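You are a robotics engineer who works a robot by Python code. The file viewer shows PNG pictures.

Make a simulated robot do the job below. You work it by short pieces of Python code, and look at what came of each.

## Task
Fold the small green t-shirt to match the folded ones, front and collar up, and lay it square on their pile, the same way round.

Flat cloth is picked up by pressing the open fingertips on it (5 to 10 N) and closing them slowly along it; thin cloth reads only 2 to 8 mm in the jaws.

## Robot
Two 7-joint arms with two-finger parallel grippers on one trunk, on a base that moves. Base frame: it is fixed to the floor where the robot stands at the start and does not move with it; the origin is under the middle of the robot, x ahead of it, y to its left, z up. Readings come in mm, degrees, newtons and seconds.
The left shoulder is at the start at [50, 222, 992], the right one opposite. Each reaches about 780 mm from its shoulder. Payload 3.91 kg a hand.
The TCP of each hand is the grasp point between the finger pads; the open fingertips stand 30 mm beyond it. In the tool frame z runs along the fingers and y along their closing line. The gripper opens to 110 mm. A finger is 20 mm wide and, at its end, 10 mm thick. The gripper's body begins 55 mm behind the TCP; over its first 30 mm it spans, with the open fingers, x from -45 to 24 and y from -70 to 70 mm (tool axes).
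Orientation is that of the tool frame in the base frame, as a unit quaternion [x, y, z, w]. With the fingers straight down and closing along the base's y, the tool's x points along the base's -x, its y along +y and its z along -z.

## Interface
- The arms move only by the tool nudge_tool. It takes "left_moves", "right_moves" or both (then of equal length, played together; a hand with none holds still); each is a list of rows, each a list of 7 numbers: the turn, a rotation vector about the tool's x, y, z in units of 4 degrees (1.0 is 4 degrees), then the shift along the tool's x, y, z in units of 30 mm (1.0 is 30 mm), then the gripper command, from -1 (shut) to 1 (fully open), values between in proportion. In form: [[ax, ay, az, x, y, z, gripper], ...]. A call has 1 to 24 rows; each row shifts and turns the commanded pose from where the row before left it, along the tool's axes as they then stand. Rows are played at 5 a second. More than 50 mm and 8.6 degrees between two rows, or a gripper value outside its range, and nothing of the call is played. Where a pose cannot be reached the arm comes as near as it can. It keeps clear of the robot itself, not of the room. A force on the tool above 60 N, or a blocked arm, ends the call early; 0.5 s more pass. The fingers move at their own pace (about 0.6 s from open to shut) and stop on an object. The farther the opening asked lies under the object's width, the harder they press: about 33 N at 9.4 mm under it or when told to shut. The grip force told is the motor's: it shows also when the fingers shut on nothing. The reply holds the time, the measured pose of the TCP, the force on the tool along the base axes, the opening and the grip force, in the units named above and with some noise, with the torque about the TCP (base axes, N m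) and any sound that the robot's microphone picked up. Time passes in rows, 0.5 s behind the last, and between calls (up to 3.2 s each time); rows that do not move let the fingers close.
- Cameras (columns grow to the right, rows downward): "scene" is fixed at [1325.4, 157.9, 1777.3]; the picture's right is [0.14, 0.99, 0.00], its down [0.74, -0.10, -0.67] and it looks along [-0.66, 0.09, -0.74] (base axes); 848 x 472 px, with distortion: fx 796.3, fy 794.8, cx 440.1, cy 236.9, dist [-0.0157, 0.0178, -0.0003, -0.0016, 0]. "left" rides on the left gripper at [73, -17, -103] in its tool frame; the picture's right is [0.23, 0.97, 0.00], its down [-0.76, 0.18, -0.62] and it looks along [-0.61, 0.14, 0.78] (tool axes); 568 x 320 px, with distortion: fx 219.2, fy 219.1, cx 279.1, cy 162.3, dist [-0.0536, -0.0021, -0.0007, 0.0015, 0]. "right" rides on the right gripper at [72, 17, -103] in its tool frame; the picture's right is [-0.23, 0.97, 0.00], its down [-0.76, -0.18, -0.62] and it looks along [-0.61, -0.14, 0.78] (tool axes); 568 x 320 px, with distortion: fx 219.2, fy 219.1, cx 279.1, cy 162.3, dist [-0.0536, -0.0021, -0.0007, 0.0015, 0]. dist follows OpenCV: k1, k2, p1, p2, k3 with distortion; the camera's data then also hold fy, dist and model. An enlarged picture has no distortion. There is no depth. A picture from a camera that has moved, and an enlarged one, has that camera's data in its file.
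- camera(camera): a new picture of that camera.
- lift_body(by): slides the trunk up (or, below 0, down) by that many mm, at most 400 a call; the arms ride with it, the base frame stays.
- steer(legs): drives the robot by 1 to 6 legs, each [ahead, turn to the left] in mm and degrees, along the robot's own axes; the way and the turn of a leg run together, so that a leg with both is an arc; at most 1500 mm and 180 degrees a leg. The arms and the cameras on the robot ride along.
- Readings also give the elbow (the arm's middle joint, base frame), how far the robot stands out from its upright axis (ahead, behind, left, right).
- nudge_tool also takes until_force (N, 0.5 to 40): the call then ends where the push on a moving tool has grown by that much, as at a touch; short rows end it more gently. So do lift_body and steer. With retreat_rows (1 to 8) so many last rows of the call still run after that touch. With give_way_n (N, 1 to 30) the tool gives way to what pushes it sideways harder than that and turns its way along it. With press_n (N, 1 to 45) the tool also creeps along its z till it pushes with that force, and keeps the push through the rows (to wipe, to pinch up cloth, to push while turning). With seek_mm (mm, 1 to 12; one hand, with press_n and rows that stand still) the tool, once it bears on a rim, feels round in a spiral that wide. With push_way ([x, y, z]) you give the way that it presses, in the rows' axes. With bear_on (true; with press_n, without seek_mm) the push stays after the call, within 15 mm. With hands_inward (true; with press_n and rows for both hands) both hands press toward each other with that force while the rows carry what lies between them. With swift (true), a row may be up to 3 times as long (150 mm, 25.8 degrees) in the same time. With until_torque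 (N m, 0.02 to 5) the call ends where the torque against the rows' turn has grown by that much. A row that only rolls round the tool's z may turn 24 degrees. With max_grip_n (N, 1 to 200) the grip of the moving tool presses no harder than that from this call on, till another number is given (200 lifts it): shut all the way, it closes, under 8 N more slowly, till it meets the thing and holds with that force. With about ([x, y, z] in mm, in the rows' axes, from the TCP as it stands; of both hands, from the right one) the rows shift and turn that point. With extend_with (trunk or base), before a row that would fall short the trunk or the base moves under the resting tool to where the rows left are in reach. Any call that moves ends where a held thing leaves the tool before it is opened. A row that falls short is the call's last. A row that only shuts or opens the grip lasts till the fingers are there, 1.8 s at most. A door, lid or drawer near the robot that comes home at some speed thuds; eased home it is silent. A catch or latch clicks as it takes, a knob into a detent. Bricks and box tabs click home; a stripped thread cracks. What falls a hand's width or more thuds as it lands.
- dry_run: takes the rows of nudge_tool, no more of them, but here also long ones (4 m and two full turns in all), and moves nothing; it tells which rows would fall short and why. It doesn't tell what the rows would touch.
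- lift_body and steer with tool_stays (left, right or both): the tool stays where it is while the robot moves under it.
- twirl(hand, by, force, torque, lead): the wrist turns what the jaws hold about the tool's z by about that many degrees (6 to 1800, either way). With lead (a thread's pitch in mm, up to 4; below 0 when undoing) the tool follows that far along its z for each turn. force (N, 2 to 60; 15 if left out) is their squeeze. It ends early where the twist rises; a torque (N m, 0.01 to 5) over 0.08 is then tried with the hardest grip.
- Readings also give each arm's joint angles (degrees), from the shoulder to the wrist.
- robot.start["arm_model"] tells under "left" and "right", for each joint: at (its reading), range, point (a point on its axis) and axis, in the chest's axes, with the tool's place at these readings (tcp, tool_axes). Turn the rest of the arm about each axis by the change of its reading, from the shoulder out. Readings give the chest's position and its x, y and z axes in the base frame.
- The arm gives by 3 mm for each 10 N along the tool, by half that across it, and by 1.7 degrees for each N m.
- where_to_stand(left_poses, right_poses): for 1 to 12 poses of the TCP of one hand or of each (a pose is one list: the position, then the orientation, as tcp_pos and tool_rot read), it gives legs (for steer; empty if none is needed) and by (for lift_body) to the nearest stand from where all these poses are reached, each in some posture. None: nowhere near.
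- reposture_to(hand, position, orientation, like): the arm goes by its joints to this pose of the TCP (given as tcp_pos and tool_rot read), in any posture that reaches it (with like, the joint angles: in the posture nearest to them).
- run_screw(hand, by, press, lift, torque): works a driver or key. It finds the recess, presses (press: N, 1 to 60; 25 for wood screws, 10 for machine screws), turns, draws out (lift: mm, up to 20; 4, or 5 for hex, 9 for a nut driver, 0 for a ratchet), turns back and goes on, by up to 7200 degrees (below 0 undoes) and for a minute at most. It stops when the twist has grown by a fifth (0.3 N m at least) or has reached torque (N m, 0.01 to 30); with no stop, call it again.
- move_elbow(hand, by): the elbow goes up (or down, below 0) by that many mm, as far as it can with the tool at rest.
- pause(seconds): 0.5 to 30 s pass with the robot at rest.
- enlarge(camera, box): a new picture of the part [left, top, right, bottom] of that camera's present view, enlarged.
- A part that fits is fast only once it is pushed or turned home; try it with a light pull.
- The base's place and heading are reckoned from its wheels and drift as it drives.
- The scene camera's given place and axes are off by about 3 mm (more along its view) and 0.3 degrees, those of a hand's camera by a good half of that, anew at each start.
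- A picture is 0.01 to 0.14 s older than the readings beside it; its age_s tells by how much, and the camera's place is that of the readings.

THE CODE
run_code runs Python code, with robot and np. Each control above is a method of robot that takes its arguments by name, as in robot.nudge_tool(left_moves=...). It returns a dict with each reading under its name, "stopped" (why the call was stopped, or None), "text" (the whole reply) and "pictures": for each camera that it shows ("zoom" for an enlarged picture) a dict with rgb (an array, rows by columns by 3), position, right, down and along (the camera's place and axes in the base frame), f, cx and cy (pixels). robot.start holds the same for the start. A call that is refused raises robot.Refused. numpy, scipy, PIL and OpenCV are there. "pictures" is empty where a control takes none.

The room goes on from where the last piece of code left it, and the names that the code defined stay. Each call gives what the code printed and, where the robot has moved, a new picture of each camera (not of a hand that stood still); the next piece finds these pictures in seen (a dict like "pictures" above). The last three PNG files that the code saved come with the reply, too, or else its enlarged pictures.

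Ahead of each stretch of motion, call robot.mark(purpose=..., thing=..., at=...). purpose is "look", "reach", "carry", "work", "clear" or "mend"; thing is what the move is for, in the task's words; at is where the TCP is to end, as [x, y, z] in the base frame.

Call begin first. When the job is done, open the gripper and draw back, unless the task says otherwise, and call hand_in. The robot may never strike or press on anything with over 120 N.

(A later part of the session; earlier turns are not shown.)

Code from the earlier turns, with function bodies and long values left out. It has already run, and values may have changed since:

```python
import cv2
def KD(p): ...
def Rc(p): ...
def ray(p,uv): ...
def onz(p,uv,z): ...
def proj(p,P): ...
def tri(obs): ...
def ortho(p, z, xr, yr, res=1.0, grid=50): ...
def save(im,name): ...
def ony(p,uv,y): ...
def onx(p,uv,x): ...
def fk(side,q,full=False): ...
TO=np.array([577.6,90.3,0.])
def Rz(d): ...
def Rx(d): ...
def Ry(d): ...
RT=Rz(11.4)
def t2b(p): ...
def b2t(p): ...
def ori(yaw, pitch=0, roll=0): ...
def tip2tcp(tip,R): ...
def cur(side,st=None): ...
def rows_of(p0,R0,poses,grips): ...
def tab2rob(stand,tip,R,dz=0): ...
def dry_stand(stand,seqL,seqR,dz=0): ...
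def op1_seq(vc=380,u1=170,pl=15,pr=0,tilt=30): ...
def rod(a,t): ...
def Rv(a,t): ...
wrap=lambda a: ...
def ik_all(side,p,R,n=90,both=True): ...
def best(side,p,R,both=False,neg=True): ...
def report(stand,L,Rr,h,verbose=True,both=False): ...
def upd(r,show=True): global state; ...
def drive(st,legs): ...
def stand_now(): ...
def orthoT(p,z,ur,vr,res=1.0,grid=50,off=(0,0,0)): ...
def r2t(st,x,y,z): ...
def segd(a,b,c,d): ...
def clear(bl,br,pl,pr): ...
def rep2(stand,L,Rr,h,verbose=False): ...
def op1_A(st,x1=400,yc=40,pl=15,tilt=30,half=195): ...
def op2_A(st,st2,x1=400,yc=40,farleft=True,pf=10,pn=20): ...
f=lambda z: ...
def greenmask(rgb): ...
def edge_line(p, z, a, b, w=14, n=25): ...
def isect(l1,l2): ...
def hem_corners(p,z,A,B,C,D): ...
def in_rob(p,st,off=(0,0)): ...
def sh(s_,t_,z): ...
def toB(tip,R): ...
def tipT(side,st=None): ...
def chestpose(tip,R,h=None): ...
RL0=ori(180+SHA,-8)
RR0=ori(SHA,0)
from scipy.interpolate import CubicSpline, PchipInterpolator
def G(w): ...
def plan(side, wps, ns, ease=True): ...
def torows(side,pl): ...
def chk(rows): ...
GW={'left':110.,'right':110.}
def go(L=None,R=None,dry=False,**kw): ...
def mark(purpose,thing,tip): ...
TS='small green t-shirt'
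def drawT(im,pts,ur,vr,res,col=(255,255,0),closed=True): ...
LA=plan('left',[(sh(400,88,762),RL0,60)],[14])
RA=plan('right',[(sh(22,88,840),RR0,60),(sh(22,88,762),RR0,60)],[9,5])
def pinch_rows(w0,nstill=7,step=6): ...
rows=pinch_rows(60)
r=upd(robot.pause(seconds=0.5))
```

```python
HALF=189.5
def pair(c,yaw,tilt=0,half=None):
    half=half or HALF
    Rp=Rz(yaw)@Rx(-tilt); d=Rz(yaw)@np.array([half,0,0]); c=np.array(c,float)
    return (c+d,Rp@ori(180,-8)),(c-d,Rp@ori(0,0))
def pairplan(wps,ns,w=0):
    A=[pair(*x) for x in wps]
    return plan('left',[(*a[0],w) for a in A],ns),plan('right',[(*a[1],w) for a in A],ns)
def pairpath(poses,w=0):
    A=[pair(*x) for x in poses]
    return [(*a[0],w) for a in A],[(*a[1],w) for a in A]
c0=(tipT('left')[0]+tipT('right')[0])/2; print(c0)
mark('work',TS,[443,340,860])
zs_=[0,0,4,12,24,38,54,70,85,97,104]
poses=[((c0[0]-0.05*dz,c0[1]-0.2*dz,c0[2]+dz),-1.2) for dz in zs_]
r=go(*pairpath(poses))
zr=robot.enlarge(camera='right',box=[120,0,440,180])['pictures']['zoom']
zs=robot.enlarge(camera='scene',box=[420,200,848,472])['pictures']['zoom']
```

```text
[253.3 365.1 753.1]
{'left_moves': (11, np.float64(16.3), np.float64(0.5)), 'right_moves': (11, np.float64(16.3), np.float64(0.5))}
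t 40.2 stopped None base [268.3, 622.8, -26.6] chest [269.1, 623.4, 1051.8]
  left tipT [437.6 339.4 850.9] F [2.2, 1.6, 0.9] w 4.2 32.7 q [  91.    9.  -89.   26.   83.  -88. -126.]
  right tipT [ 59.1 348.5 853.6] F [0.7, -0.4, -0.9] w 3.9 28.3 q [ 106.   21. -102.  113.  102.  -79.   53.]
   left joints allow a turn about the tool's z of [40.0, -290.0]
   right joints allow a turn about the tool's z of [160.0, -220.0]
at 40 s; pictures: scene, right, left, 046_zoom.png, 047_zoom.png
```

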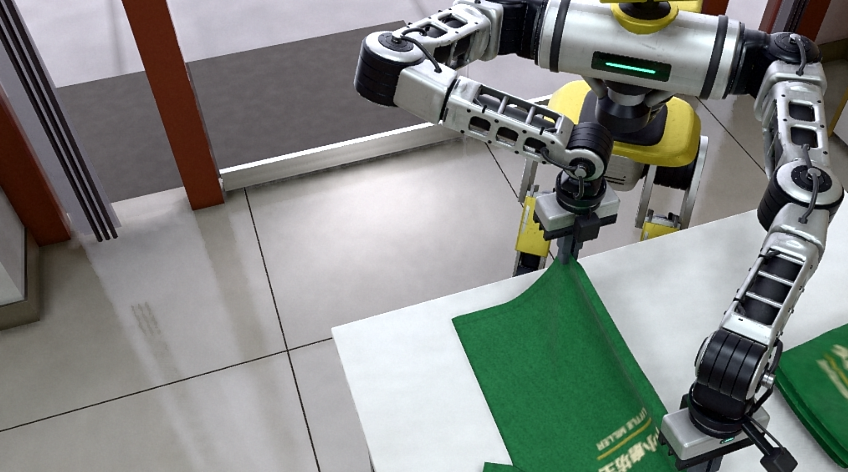

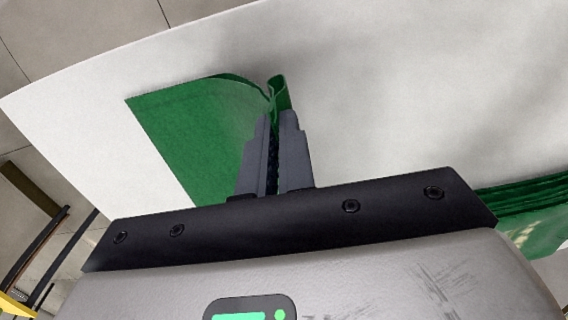

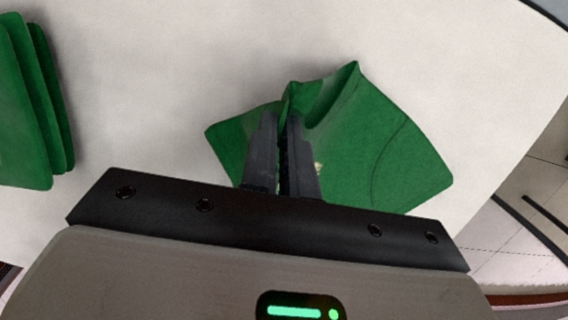

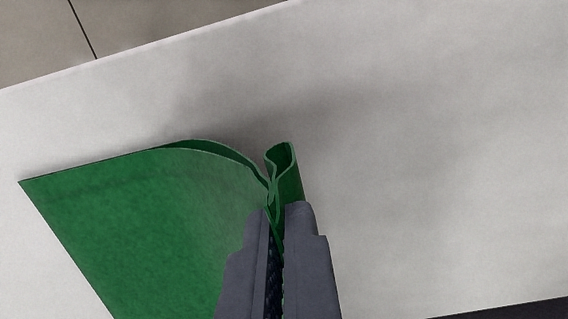

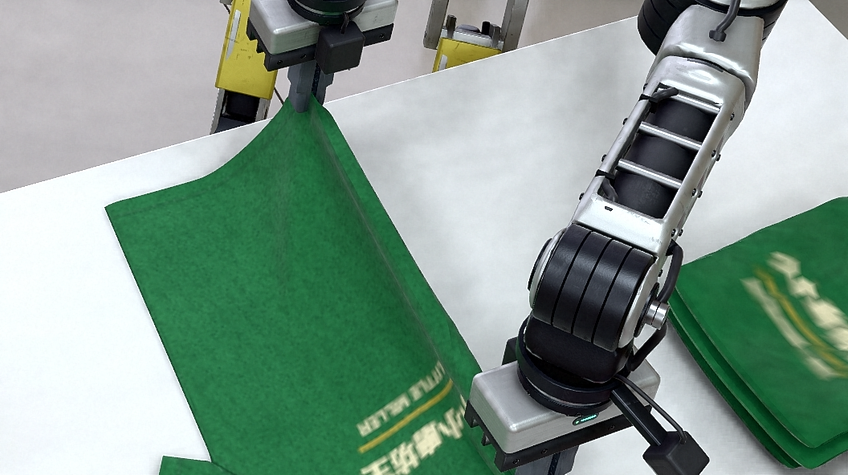

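```python
st=stand_now(); YAW=90+st[2]; YC=36.5
cH=r2t(st,350,YC,1100)
mark('work',TS,pair(cH,YAW,15)[0][0])
upd(robot.lift_body(by=130))
c0=(tipT('left')[0]+tipT('right')[0])/2
N=20; poses=[]
for i in range(1,N+1):
    x=i/N; e_=3*x*x-2*x**3; ez=1-(1-x)**2.2
    c=c0+(cH-c0)*e_; c[2]=c0[2]+(cH[2]-c0[2])*ez
    poses.append((c,-1.2+(YAW+1.2)*e_,15*e_))
r=go(*pairpath(poses))
```

```text
t 43.7 stopped the arm was blocked (the scanner: something stands in the trunk's way); the commanded pose is now the measured one base [268.3, 622.8, -26.6] chest [269.2, 623.5, 1162.5]
  left tipT [437.9 339.9 962.9] F [0.0, 0.3, 0.0] w 4.2 32.9 q [  92.    9.  -92.   26.   86.  -87. -126.]
  right tipT [ 59.6 348.5 965.8] F [0.3, 0.7, -0.3] w 3.9 27.9 q [ 107.   21. -103.  113.  103.  -78.   53.]
   stops so far 1
{'left_moves': (20, np.float64(24.3), np.float64(4.1)), 'right_moves': (20, np.float64(14.3), np.float64(4.1))}
t 48.3 stopped None base [268.3, 622.8, -26.6] chest [269.2, 623.5, 1163.6]
  left tipT [ 216.3  545.1 1100.2] F [-0.3, 0.3, 0.9] w 4.2 32.8 q [ 116.   57.  -84.  129.  102. -105.  -17.]
  right tipT [ -16.7  246.9 1100. ] F [0.5, 0.1, -1.4] w 3.9 28.2 q [118.  49. -86. 128. 105. -95. -10.]
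   left joints allow a turn about the tool's z of [150.0, -190.0]
   right joints allow a turn about the tool's z of [200.0, -160.0]
   stops so far 1
at 48 s; pictures: scene, right, left
```

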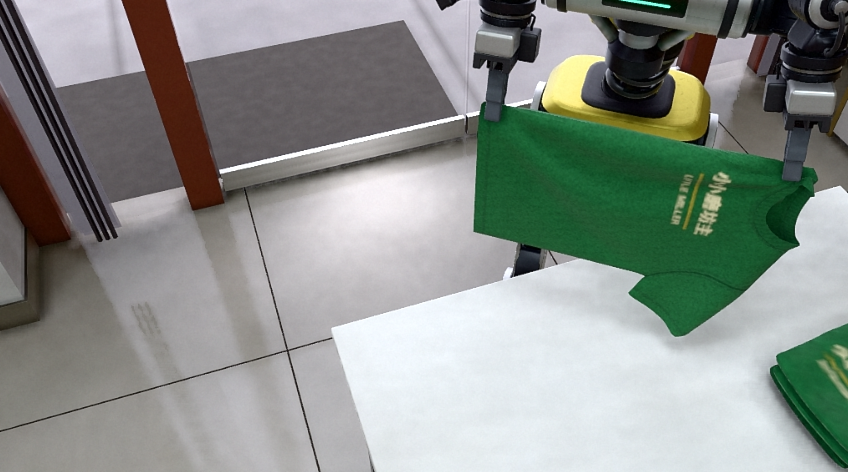

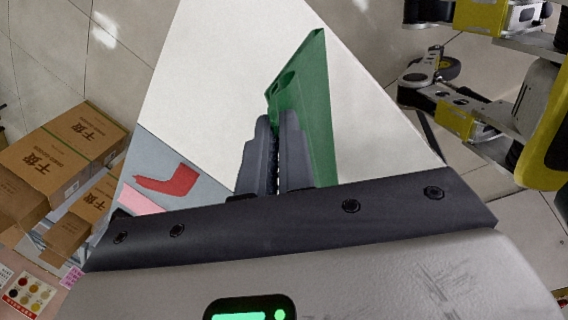

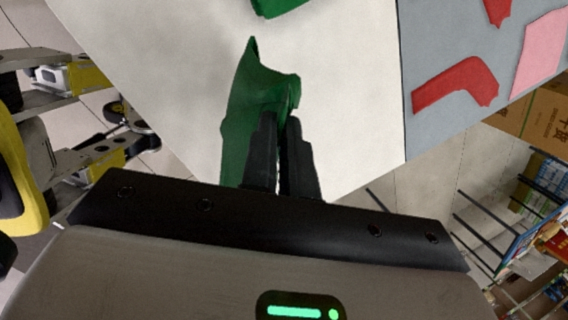

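```python
S3,R3,L3=seen['scene'],seen['right'],seen['left']
# scene camera expressed in the present odometry frame
def fit2d(A,B):
    A=np.array(A,float);B=np.array(B,float); ca,cb=A.mean(0),B.mean(0); H=(A-ca).T@(B-cb)
    an=np.degrees(np.arctan2(H[0,1]-H[1,0],H[0,0]+H[1,1])); return an,cb-Rz(an)[:2,:2]@ca
DRIFT=fit2d([(48,126.3),(47.9,460),(298,126.1),(297.9,460)],[sh(-0.3,-166.8,0)[:2],sh(-0.3,166.8,0)[:2],sh(249.7,-166.8,0)[:2],sh(249.7,166.8,0)[:2]]); print(DRIFT)
def sc(p):
    an,t=DRIFT; Q=Rz(an); q=dict(p)
    q['position']=t2b(Q@b2t(p['position'])+[t[0],t[1],0])
    for k in ('right','down','along'): q[k]=Q@np.array(p[k])
    return q
def t2r(P,st=None):
    st=stand_now() if st is None else st
    return (np.array(P,float)-[st[0],st[1],0])@Rz(st[2])
def planeview(p,o,e1,e2,r1,r2,res=1.0,grid=50):
    # picture of the plane o + a*e1 + b*e2 (table frame); a to the right, b upward
    A,B=np.meshgrid(np.arange(r1[0],r1[1],res),np.arange(r2[1],r2[0],-res))
    P=(np.array(o,float)+A.reshape(-1,1)*np.array(e1)+B.reshape(-1,1)*np.array(e2))@RT.T+TO
    uv=proj(p,P).astype(np.float32)
    im=cv2.remap(np.ascontiguousarray(p['rgb']),uv[:,0].reshape(A.shape),uv[:,1].reshape(A.shape),cv2.INTER_CUBIC); ov=im.copy()
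    for x in range(int(np.ceil(r1[0]/grid)*grid),int(r1[1])+1,grid):
        c=int(round((x-r1[0])/res)); cv2.line(ov,(c,0),(c,im.shape[0]),(255,0,0),1)
        for I in (im,ov): cv2.putText(I,str(x),(c+2,10),0,0.38,(0,0,255),1)
    for y in range(int(np.ceil(r2[0]/grid)*grid),int(r2[1])+1,grid):
        r=int(round((r2[1]-y)/res)); cv2.line(ov,(0,r),(im.shape[1],r),(255,0,0),1)
        for I in (im,ov): cv2.putText(I,str(y),(2,r-2),0,0.38,(0,0,255),1)
    return cv2.addWeighted(im,0.7,ov,0.3,0)
def xplane(p,x,yr,zr,res=1.0): st=stand_now(); return planeview(p,r2t(st,x,0,0),Rz(st[2])[:,1],[0,0,1],yr,zr,res)
def yplane(p,y,xr,zr,res=1.0,grid=20): st=stand_now(); return planeview(p,r2t(st,0,y,0),Rz(st[2])[:,0],[0,0,1],xr,zr,res,grid)
def zplane(p,z,xr,yr,res=1.0,grid=50): st=stand_now(); return planeview(p,r2t(st,0,0,z),Rz(st[2])[:,0],Rz(st[2])[:,1],xr,yr,res,grid)
def Z(cam,box):
    p=robot.enlarge(camera=cam,box=box)['pictures']['zoom']; return sc(p) if cam=='scene' else p
zs=Z('scene',[450,80,848,350]); zr=Z('right',[220,15,380,185]); zl=Z('left',[180,20,340,190])
save(xplane(zs,352,(-220,320),(740,1160),0.7),'o1.png'); save(np.vstack([zr['rgb'],zl['rgb']]),'o2.png')
save(yplane(zr,-175,(280,430),(840,1140),0.5),'o3.png')
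print(t2r(tipT('left')[0]),t2r(tipT('right')[0]))
```

```text
(np.float64(-1.172755116866817), array([-14.3, -10.6]))
[ 349.8  225.1 1100.2] [ 349.8 -153.4 1100. ]
at 49 s; pictures: o1.png, o2.png, o3.png
```

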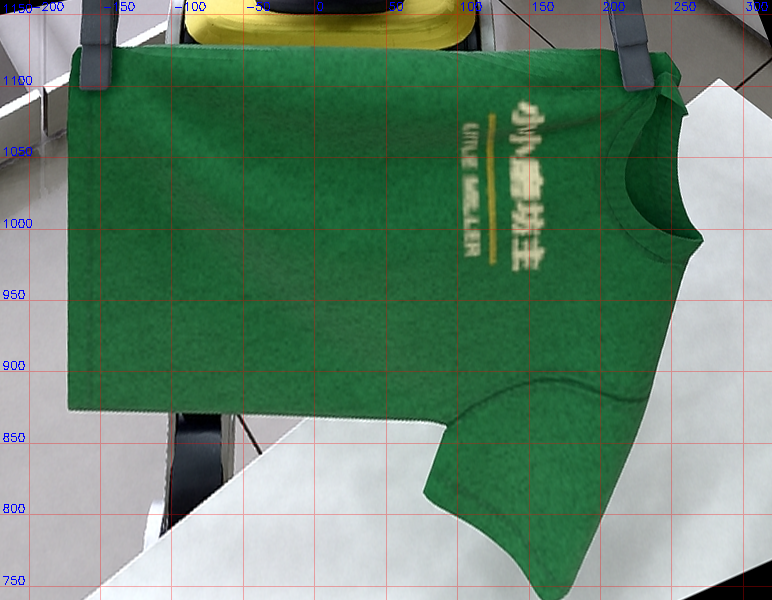

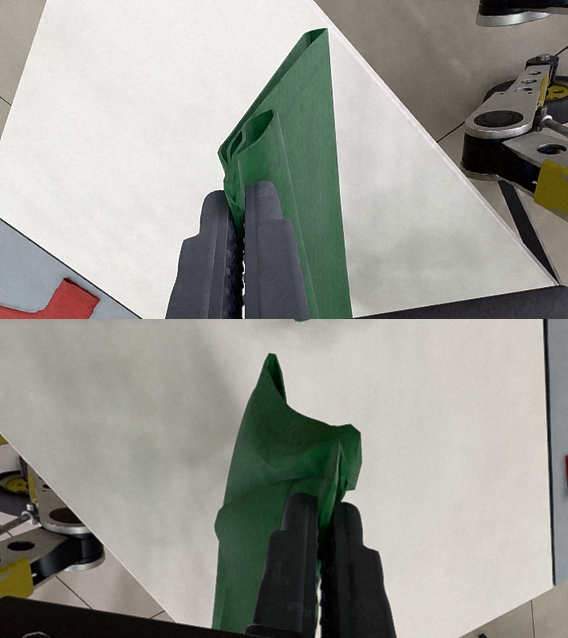

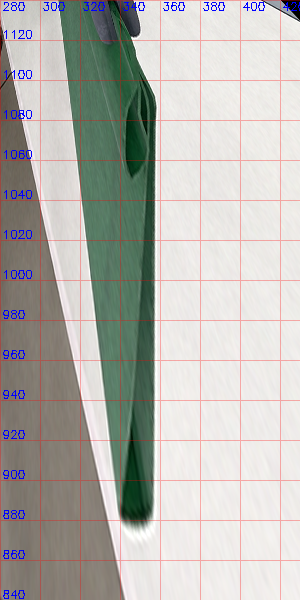

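```python
def epi(src,uv,dst,im,zs_,sc_=1):
    for z_ in zs_:
        P=onz(src,uv,z_); q=proj(dst,P)[0]*sc_
        cv2.circle(im,(int(q[0]),int(q[1])),2,(255,0,0),-1); cv2.putText(im,str(z_),(int(q[0])+3,int(q[1])),0,0.35,(0,0,255),1)
        print(uv,z_,t2r(b2t(P)))
zl=Z('left',[190,20,330,200]); S3c=sc(S3)
im=cv2.resize(zl['rgb'],None,fx=2,fy=2,interpolation=cv2.INTER_CUBIC); im=np.clip(im.astype(float)*1.5,0,255).astype(np.uint8)
epi(S3c,(680,335),zl,im,[755,770,785,800],2); epi(S3c,(629,293),zl,im,[810,830,850],2); epi(S3c,(745,289),zl,im,[870,890,910],2)
save(im,'o1.png')
```

```text
(680, 335) 755 [361.1 169.5 755. ]
(680, 335) 770 [372.7 167.4 770. ]
(680, 335) 785 [384.4 165.3 785. ]
(680, 335) 800 [396.1 163.2 800. ]
(629, 293) 810 [347.7  78.1 810. ]
(629, 293) 830 [364.4  77.  830. ]
(629, 293) 850 [381.1  76.  850. ]
(745, 289) 870 [339.9 235.3 870. ]
(745, 289) 890 [357.9 230.7 890. ]
(745, 289) 910 [375.9 226.1 910. ]
at 49 s; pictures: o1.png
```

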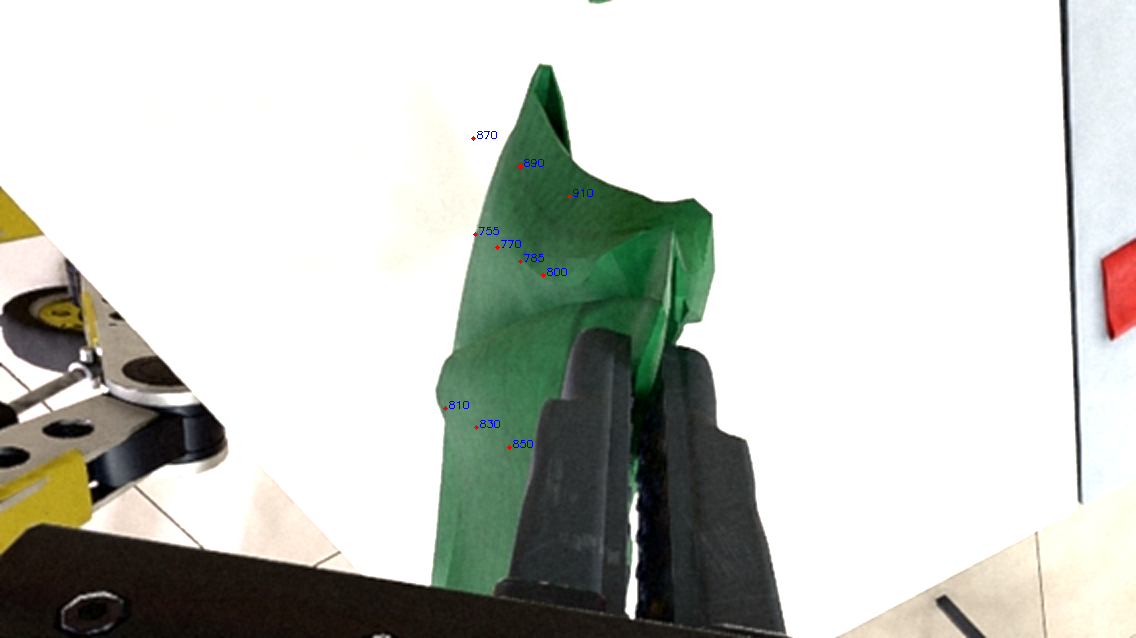

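```python
def xzpath(pts,N,yc=None,yaw=None):
    # pts: (x,z,tilt) in the robot frame; even speed with eased ends
    st=stand_now(); pts=np.array(pts,float); d=np.r_[0,np.cumsum(np.linalg.norm(np.diff(pts[:,:2],axis=0),axis=1))]
    x=np.arange(1,N+1)/N; s_=d[-1]*(0.5*x+0.5*(3*x*x-2*x**3)); P=PchipInterpolator(d,pts)(s_)
    return [(r2t(st,p[0],YC if yc is None else yc,p[1]),YAW if yaw is None else yaw,p[2]) for p in P]
poses=xzpath([(350,1100,15),(375,1076,15),(460,1048,15),(520,1000,15),(555,955,15),(565,920,15)],20)
mark('work',TS,pair(*poses[-1])[0][0])
r=go(*pairpath(poses))
zs=Z('scene',[400,150,848,472]); zr=Z('right',[200,15,460,190]); zl=Z('left',[110,20,370,195])
```

```text
{'left_moves': (20, np.float64(18.7), np.float64(0.2)), 'right_moves': (20, np.float64(18.7), np.float64(0.3))}
t 53.5 stopped None base [268.3, 622.8, -26.6] chest [269.1, 623.5, 1163.8]
  left tipT [387.8 413.1 921. ] F [0.0, 0.2, 1.4] w 4.2 33.3 q [ 91.  38. -98.  84.  75. -79. -40.]
  right tipT [153.5 114.8 920.2] F [1.8, -0.8, 0.2] w 3.9 27.8 q [  93.   32. -100.   84.   81.  -72.  -36.]
   left joints allow a turn about the tool's z of [130.0, -220.0]
   right joints allow a turn about the tool's z of [210.0, -130.0]
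   stops so far 1
at 54 s; pictures: scene, right, left, 059_zoom.png, 060_zoom.png, 061_zoom.png
```

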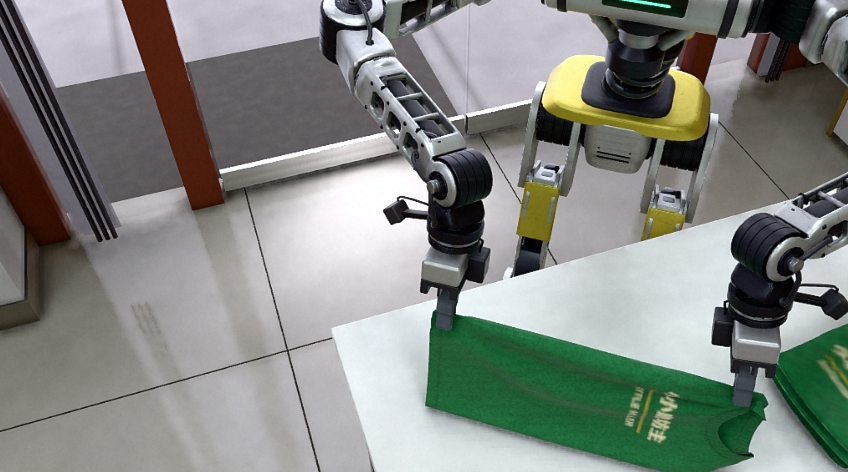

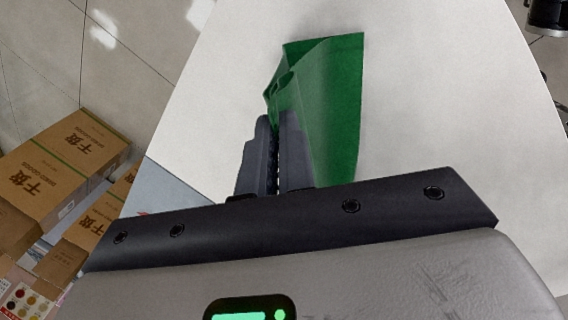

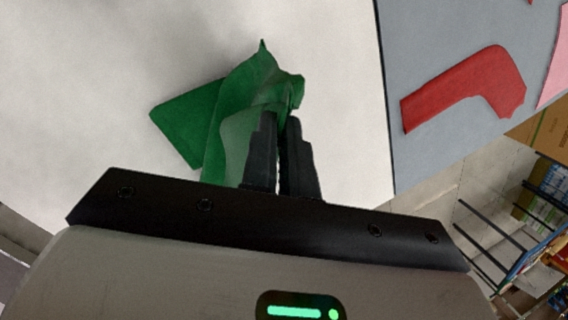

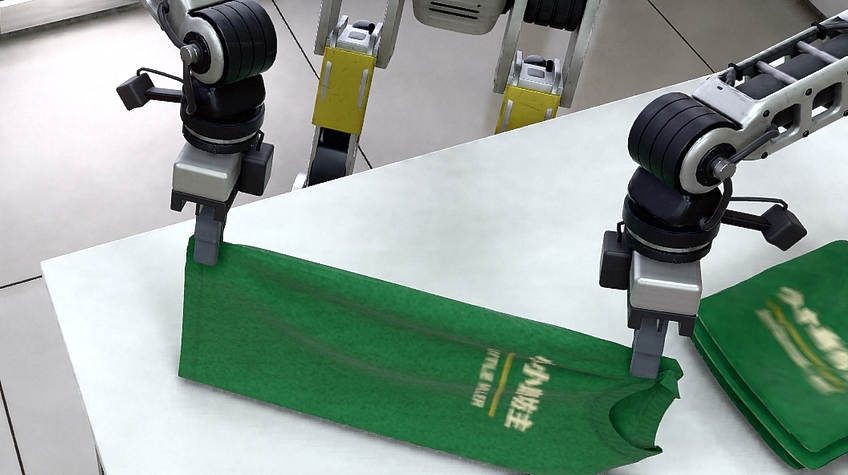

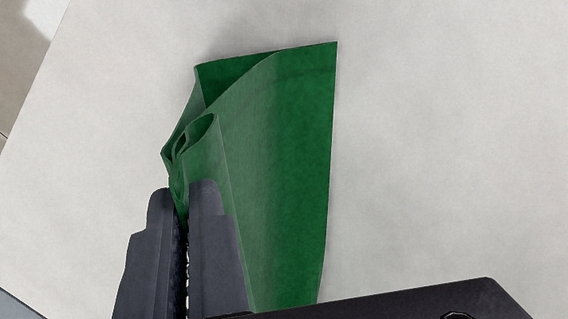

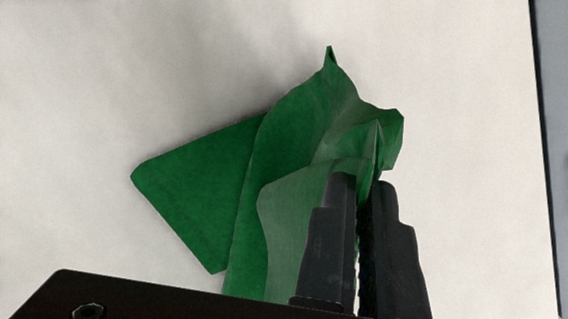

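```python
a_=zplane(zr,754,(380,640),(-220,60),0.6,20); b_=zplane(zl,754,(380,640),(20,300),0.6,20)
save(np.hstack([a_,b_]),'o1.png')
save(np.hstack([yplane(zr,-175,(460,620),(740,960),0.4),xplane(zs,565,(-220,320),(720,980),0.4)[:550,:]]),'o2.png')
for p,uv in [(zr,(337,41)),(zr,(334,150)),(zr,(325,260)),(zl,(130,178)),(zl,(212,274))]:
    print(uv,t2r(b2t(onz(p,uv,753))))
```

```text
(337, 41) [ 505.2 -170.2  753. ]
(334, 150) [506.  -97.2 753. ]
(325, 260) [512.5  10.4 753. ]
(130, 178) [452.4 157.3 753. ]
(212, 274) [511.2  72.7 753. ]
at 54 s; pictures: o1.png, o2.png
```

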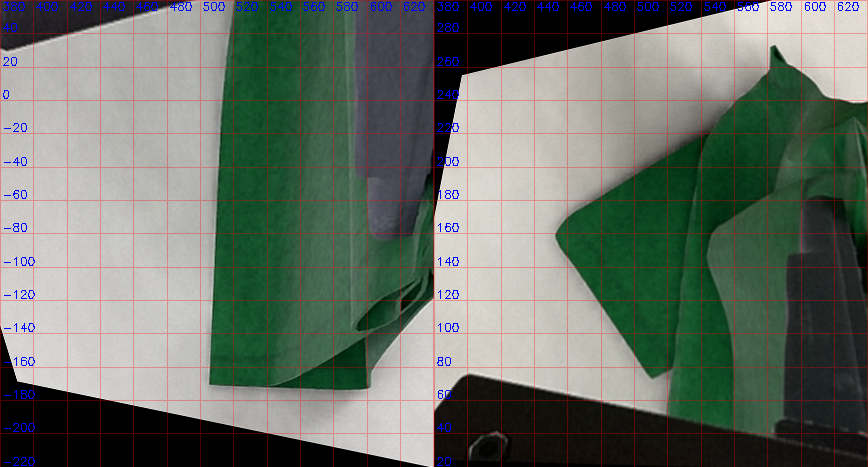

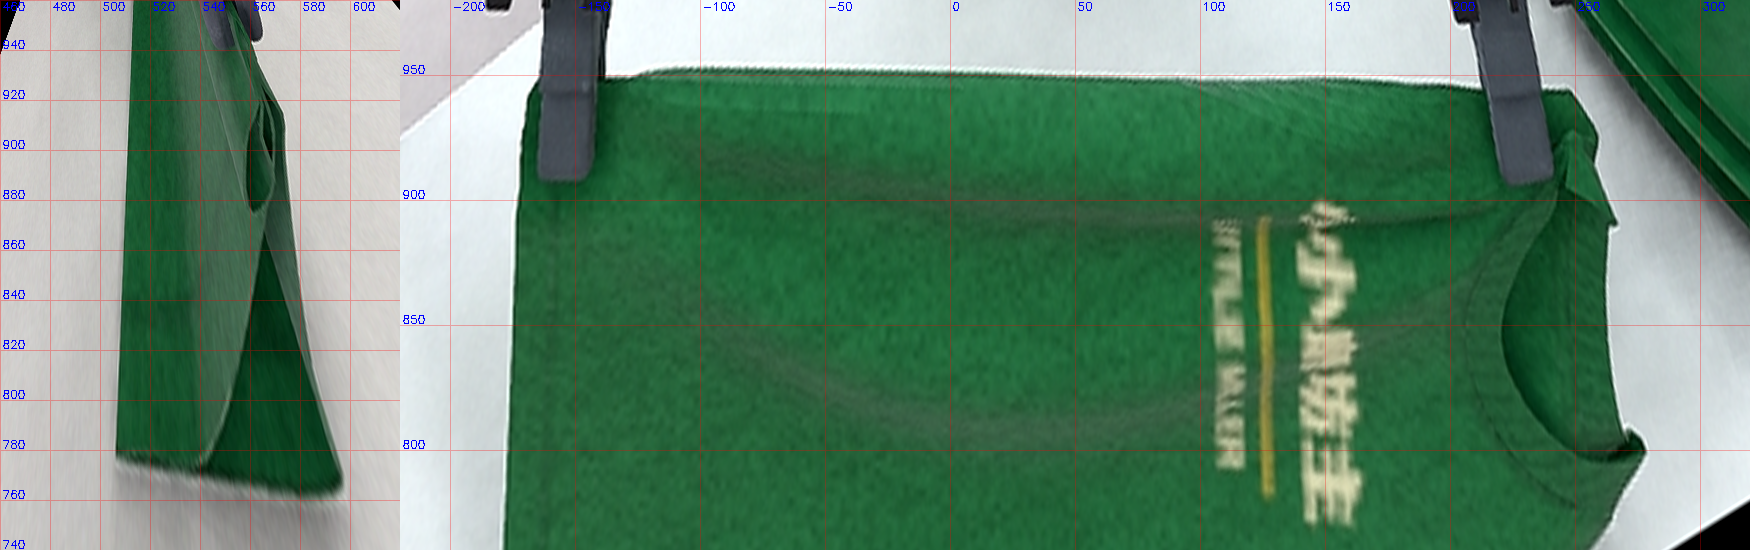

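```python
def xzpath2(pts,ts,N):
    # pts: (x,z,tilt,yaw) in the robot frame at times ts (0..1)
    st=stand_now(); P=PchipInterpolator(ts,np.array(pts,float))(np.arange(1,N+1)/N)
    return [(r2t(st,p[0],YC,p[1]),p[3],p[2]) for p in P]
Y2=YAW-3.0
pts=[(565,920,15,YAW),(608,911,15,YAW-2.5),(622,897,15,Y2),(590,878,18,Y2),(545,835,25,Y2),(505,797,32,Y2),(488,783,35,Y2)]
poses=xzpath2(pts,[0,0.17,0.31,0.48,0.68,0.87,1],24)
mark('work',TS,pair(r2t(stand_now(),461,YC,762),Y2,40)[0][0])
r=go(*pairpath(poses))
zs=Z('scene',[400,200,848,472])
```

```text
{'left_moves': (24, np.float64(15.2), np.float64(1.6)), 'right_moves': (24, np.float64(14.6), np.float64(1.6))}
t 58.7 stopped None base [268.3, 622.8, -26.6] chest [269.0, 623.6, 1164.4]
  left tipT [332.6 454.7 783.3] F [2.2, 0.6, 0.5] w 4.2 33.0 q [  72.   48. -108.  107.   27.  -62.   -6.]
  right tipT [ 84.6 167.5 783.5] F [1.0, 1.2, 0.4] w 3.9 27.9 q [  75.   39. -113.  110.   27.  -65.    9.]
   left joints allow a turn about the tool's z of [190.0, -260.0]
   right joints allow a turn about the tool's z of [240.0, -210.0]
   stops so far 1
at 59 s; pictures: scene, right, left, 065_zoom.png
```

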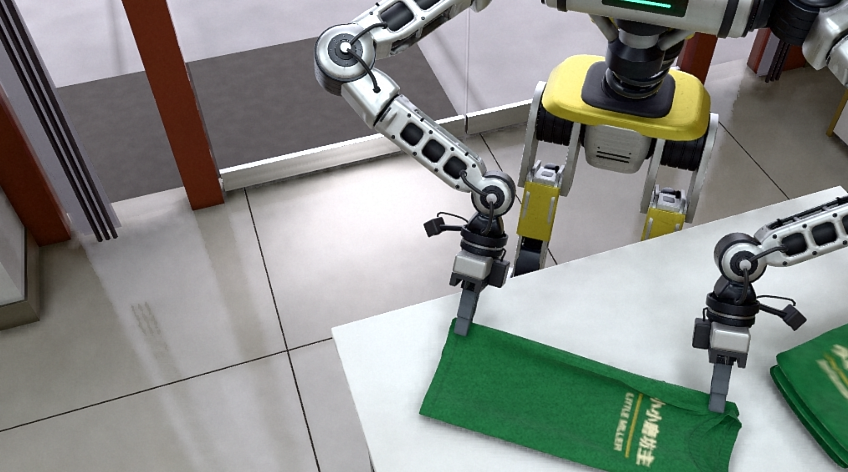

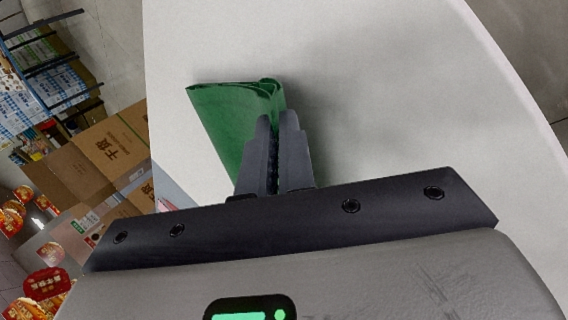

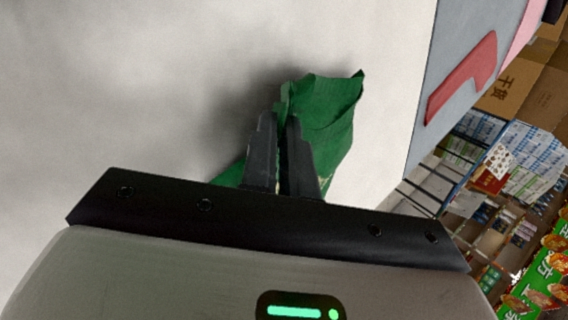

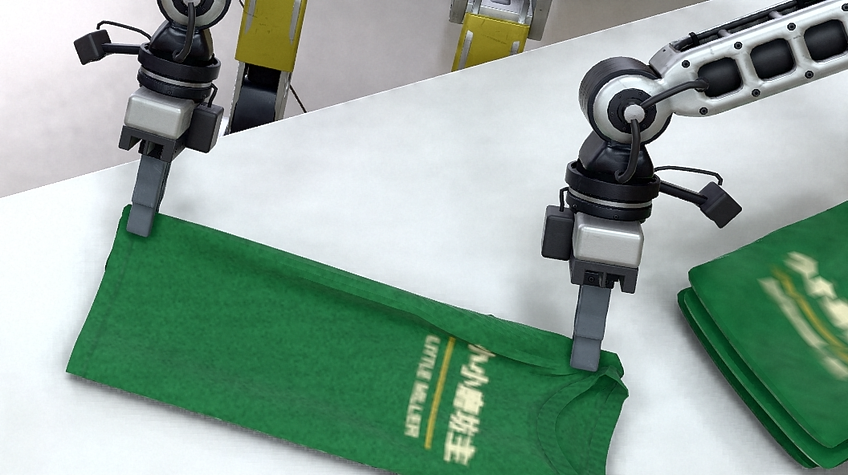

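```python
zr=Z('right',[170,55,330,145]); zl=Z('left',[190,50,390,200])
br=lambda im,k=1.6: np.clip(255*(im/255.)**(1/k),0,255).astype(np.uint8)
save(np.hstack([zplane(zs,758,(400,680),(-220,300),0.7,20),zplane(seen['left'],756,(400,680),(-220,300),0.7,20),zplane(seen['right'],756,(400,680),(-220,300),0.7,20)]),'o1.png')
save(br(np.vstack([zr['rgb'],zl['rgb']])),'o2.png')
save(br(yplane(zr,-175,(440,630),(740,830),0.2,10)),'o3.png')
print(t2r(tipT('left')[0]),t2r(tipT('right')[0]))
```

```text
[497.1 225.4 783.3] [ 478.5 -153.5  783.5]
at 59 s; pictures: o1.png, o2.png, o3.png
```

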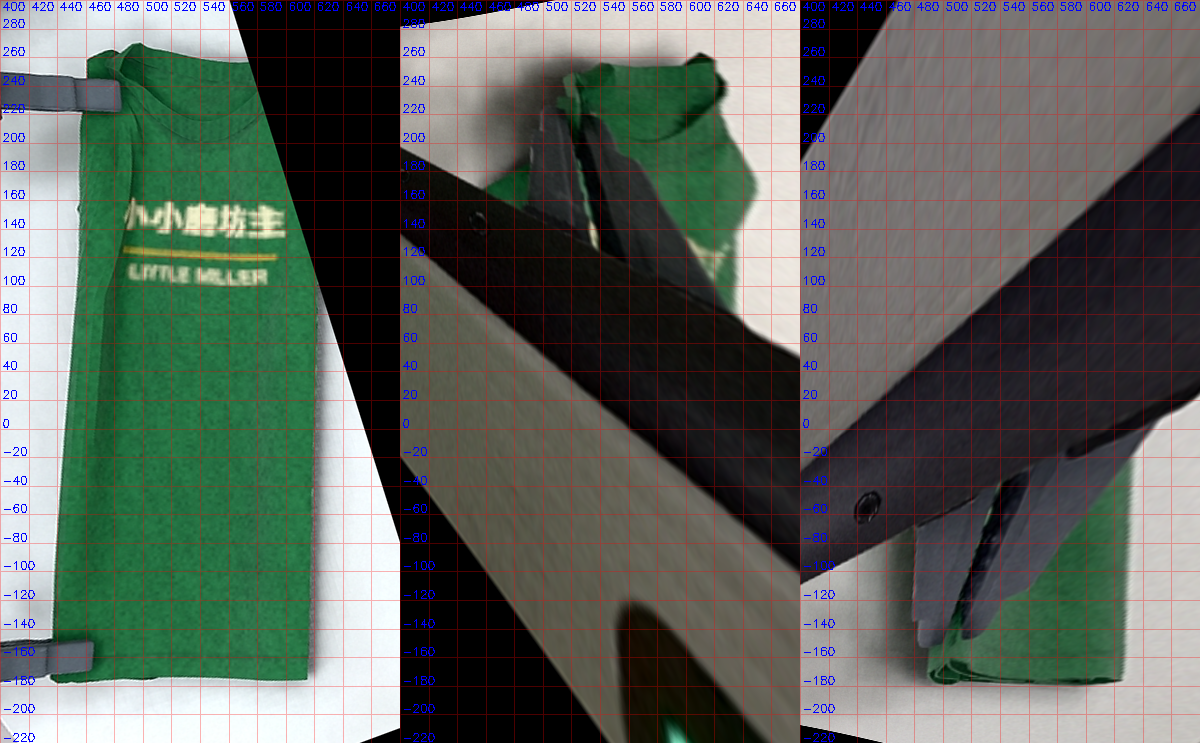

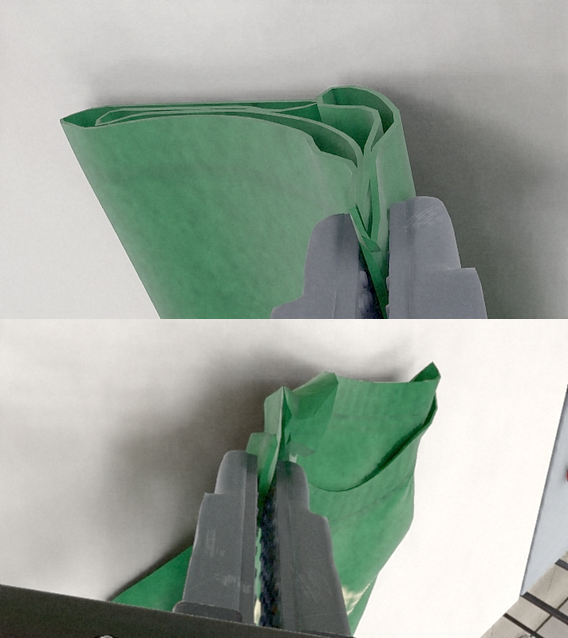

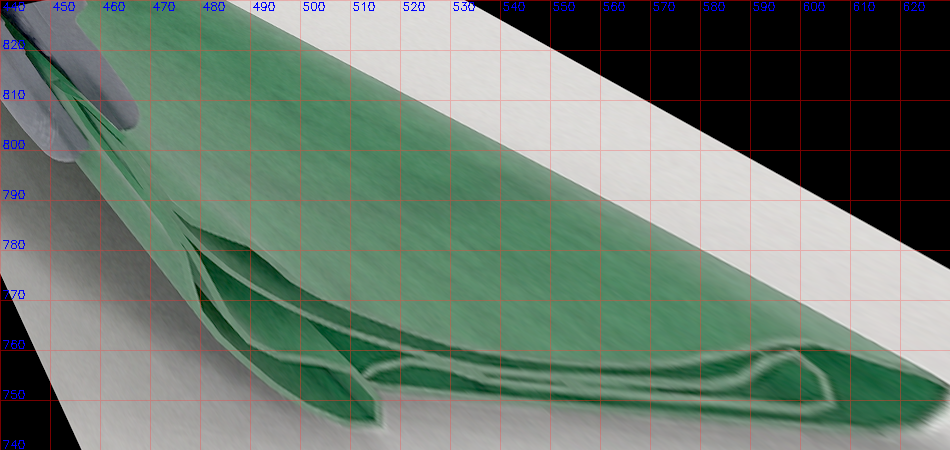

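```python
Y3=YAW-1.6
poses=xzpath2([(488,783,35,Y2),(477,771,38,Y3-0.4),(469,763,40,Y3)],[0,0.5,1],6)
r=go(*pairpath(poses))
zs=Z('scene',[400,250,848,472]); zl=Z('left',[190,50,410,215]); zr=Z('right',[150,55,330,157])
save(np.hstack([zplane(zs,758,(400,680),(-220,300),0.7,20),zplane(zl,758,(400,680),(-220,300),0.7,20),zplane(seen['right'],758,(400,680),(-220,300),0.7,20)]),'o1.png')
save(br(np.vstack([zr['rgb'],zl['rgb']])),'o2.png')
print(t2r(tipT('left')[0]),t2r(tipT('right')[0]))
```

```text
{'left_moves': (6, np.float64(7.1), np.float64(1.2)), 'right_moves': (6, np.float64(6.3), np.float64(1.2))}
t 60.8 stopped None base [268.3, 622.8, -26.6] chest [269.1, 623.5, 1164.7]
  left tipT [315.1 469.  763.2] F [0.5, 0.3, 1.0] w 4.2 32.9 q [  65.   48. -108.  110.   14.  -66.    4.]
  right tipT [ 73.5 177.5 763.1] F [0.5, 0.7, 0.0] w 3.9 27.3 q [  71.   39. -116.  111.   15.  -66.   16.]
   left joints allow a turn about the tool's z of [200.0, -250.0]
   right joints allow a turn about the tool's z of [240.0, -210.0]
   stops so far 1
[474.6 225.9 763.2] [ 463.7 -152.6  763.1]
at 61 s; pictures: scene, right, left, o1.png, o2.png
```

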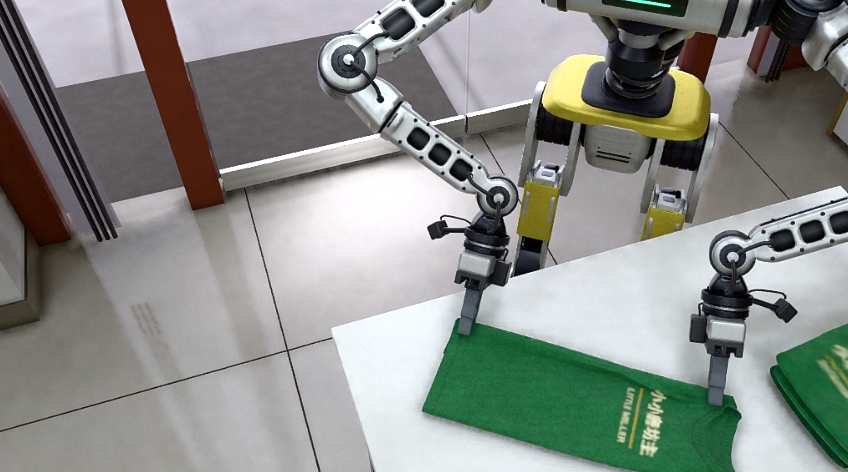

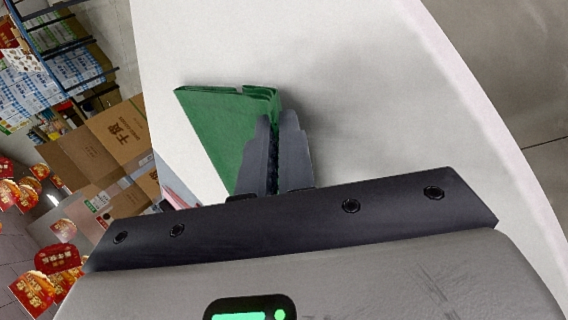

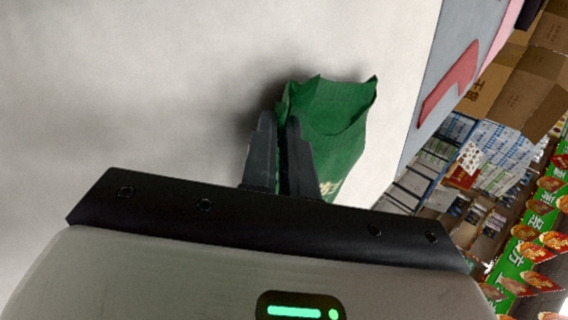

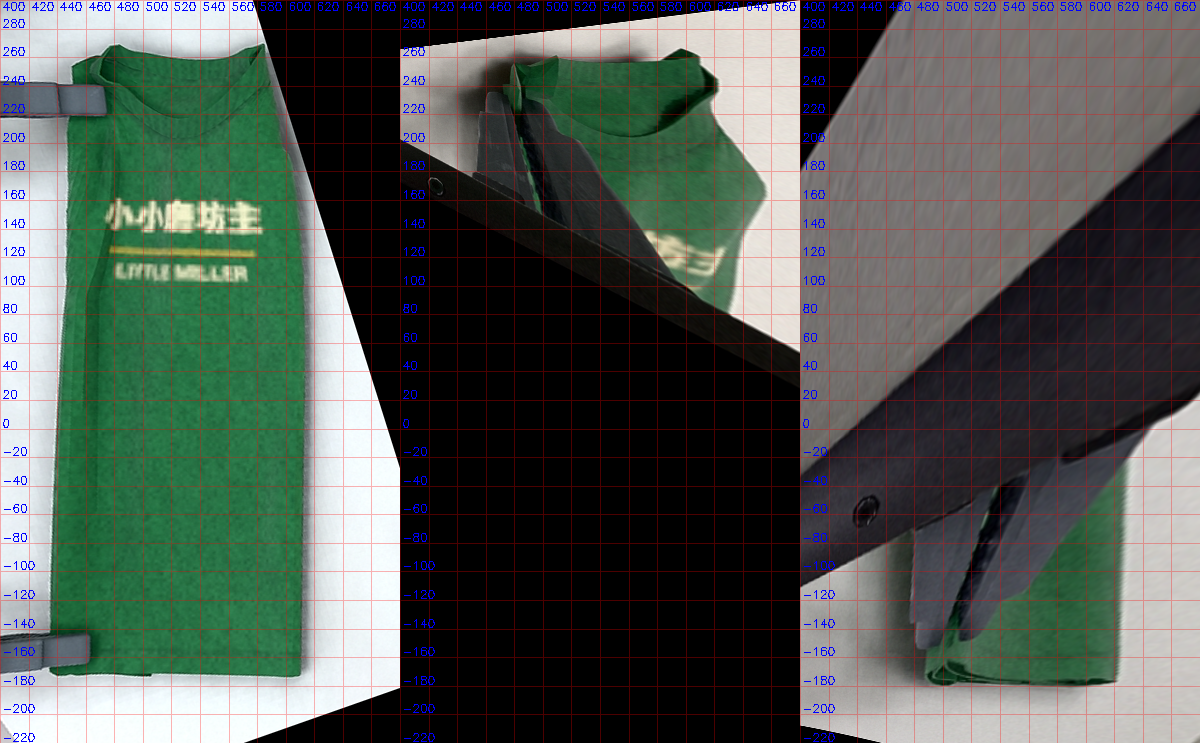

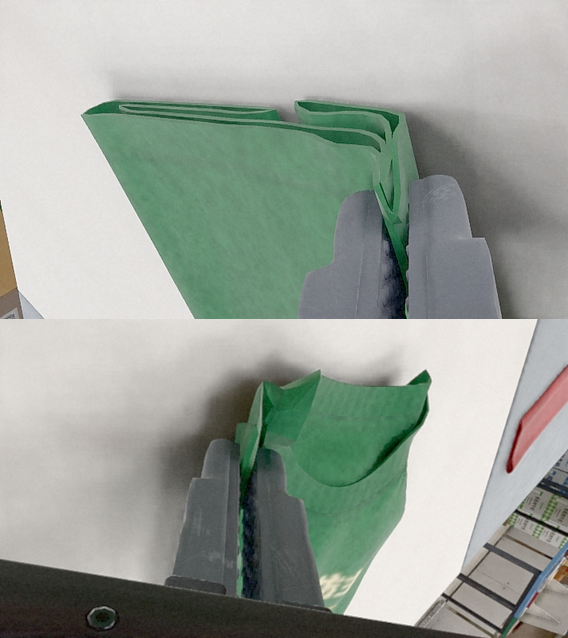

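```python
zs2=Z('scene',[610,375,780,472]); zl2=Z('left',[280,60,400,190])
save(br(zs2['rgb'],1.3),'o1.png'); save(br(cv2.resize(zl2['rgb'],None,fx=1.5,fy=1.5),1.6),'o2.png')
```

```text
at 61 s; pictures: o1.png, o2.png
```

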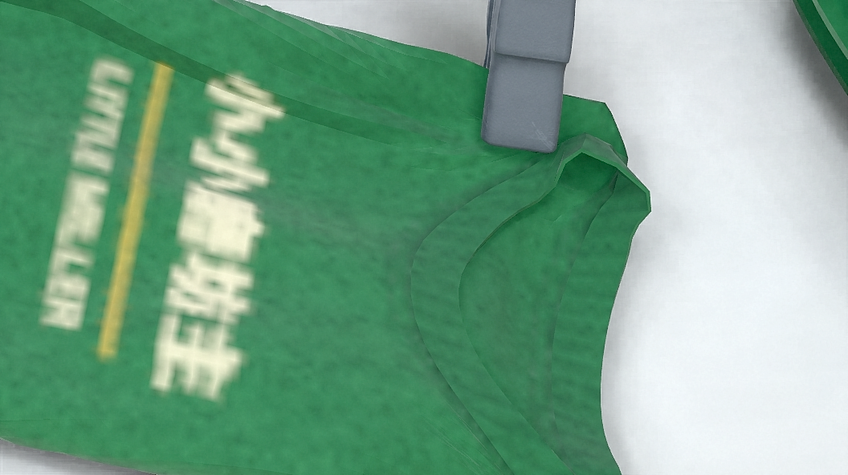

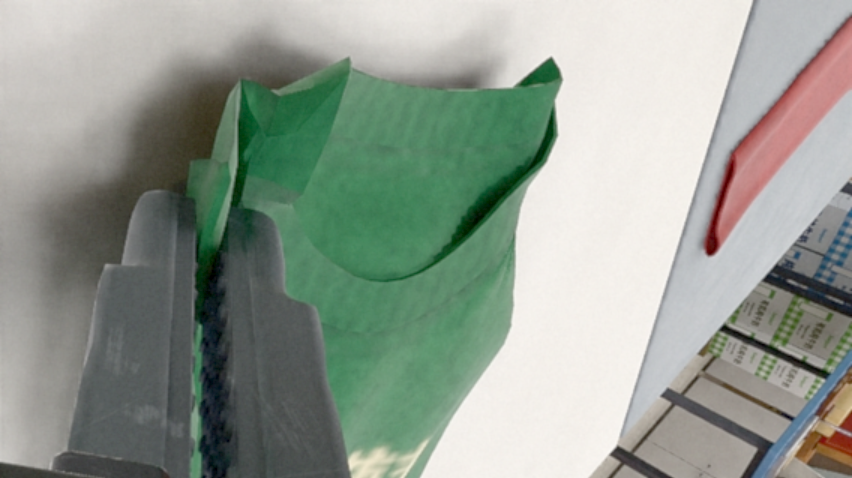

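```python
st=stand_now()
ts=[0,0.12,0.25,0.42,0.6,1]
pts=np.array([(469,763,40,0),(468,767,40,14),(465,774,40,34),(446,783,40,46),(428,810,34,60),(470,910,8,72)],float)
N=18; P=PchipInterpolator(ts,pts)(np.arange(1,N+1)/N)
print(P[:8])
LA=[];RA=[]
for x,z,tl,w in P:
    a,b_=pair(r2t(st,x,YC,z),Y3,tl); LA.append((*a,w)); RA.append((*b_,w))
mark('clear',TS,LA[-1][0])
r=go(LA,RA)
zs=Z('scene',[400,250,848,472]); zl=Z('left',[200,20,440,200]); zr=Z('right',[130,20,400,200])
save(np.hstack([zplane(zs,758,(400,680),(-220,300),0.7,20),zplane(zl,758,(400,680),(-220,300),0.7,20),zplane(zr,758,(400,680),(-220,300),0.7,20)]),'o1.png')
save(br(np.vstack([zr['rgb'],zl['rgb']]),1.3),'o2.png')
```

```text
[[468.7 764.6  40.    6. ]
 [468.1 766.6  40.   12.8]
 [467.3 769.3  40.   21.4]
 [465.9 772.5  40.   30.6]
 [463.3 775.4  40.   36.5]
 [457.2 777.9  40.   40.4]
 [449.7 780.8  40.   43.9]
 [443.2 785.3  39.8  47.9]]
{'left_moves': (18, np.float64(23.0), np.float64(4.7)), 'right_moves': (18, np.float64(23.0), np.float64(4.7))}
t 65.1 stopped None base [268.3, 622.8, -26.6] chest [269.1, 623.5, 1163.9]
  left tipT [315.3 467.8 910.2] F [1.1, 0.1, 1.5] w 72.8 0.0 q [ 90.  46. -97. 103.  77. -85. -34.]
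  right tipT [ 74.3 176.5 909.9] F [1.5, -1.3, 0.2] w 71.8 0.1 q [  94.   40. -102.  104.   83.  -77.  -23.]
   left joints allow a turn about the tool's z of [140.0, -210.0]
   right joints allow a turn about the tool's z of [190.0, -150.0]
   stops so far 1
at 65 s; pictures: scene, right, left, o1.png, o2.png
```

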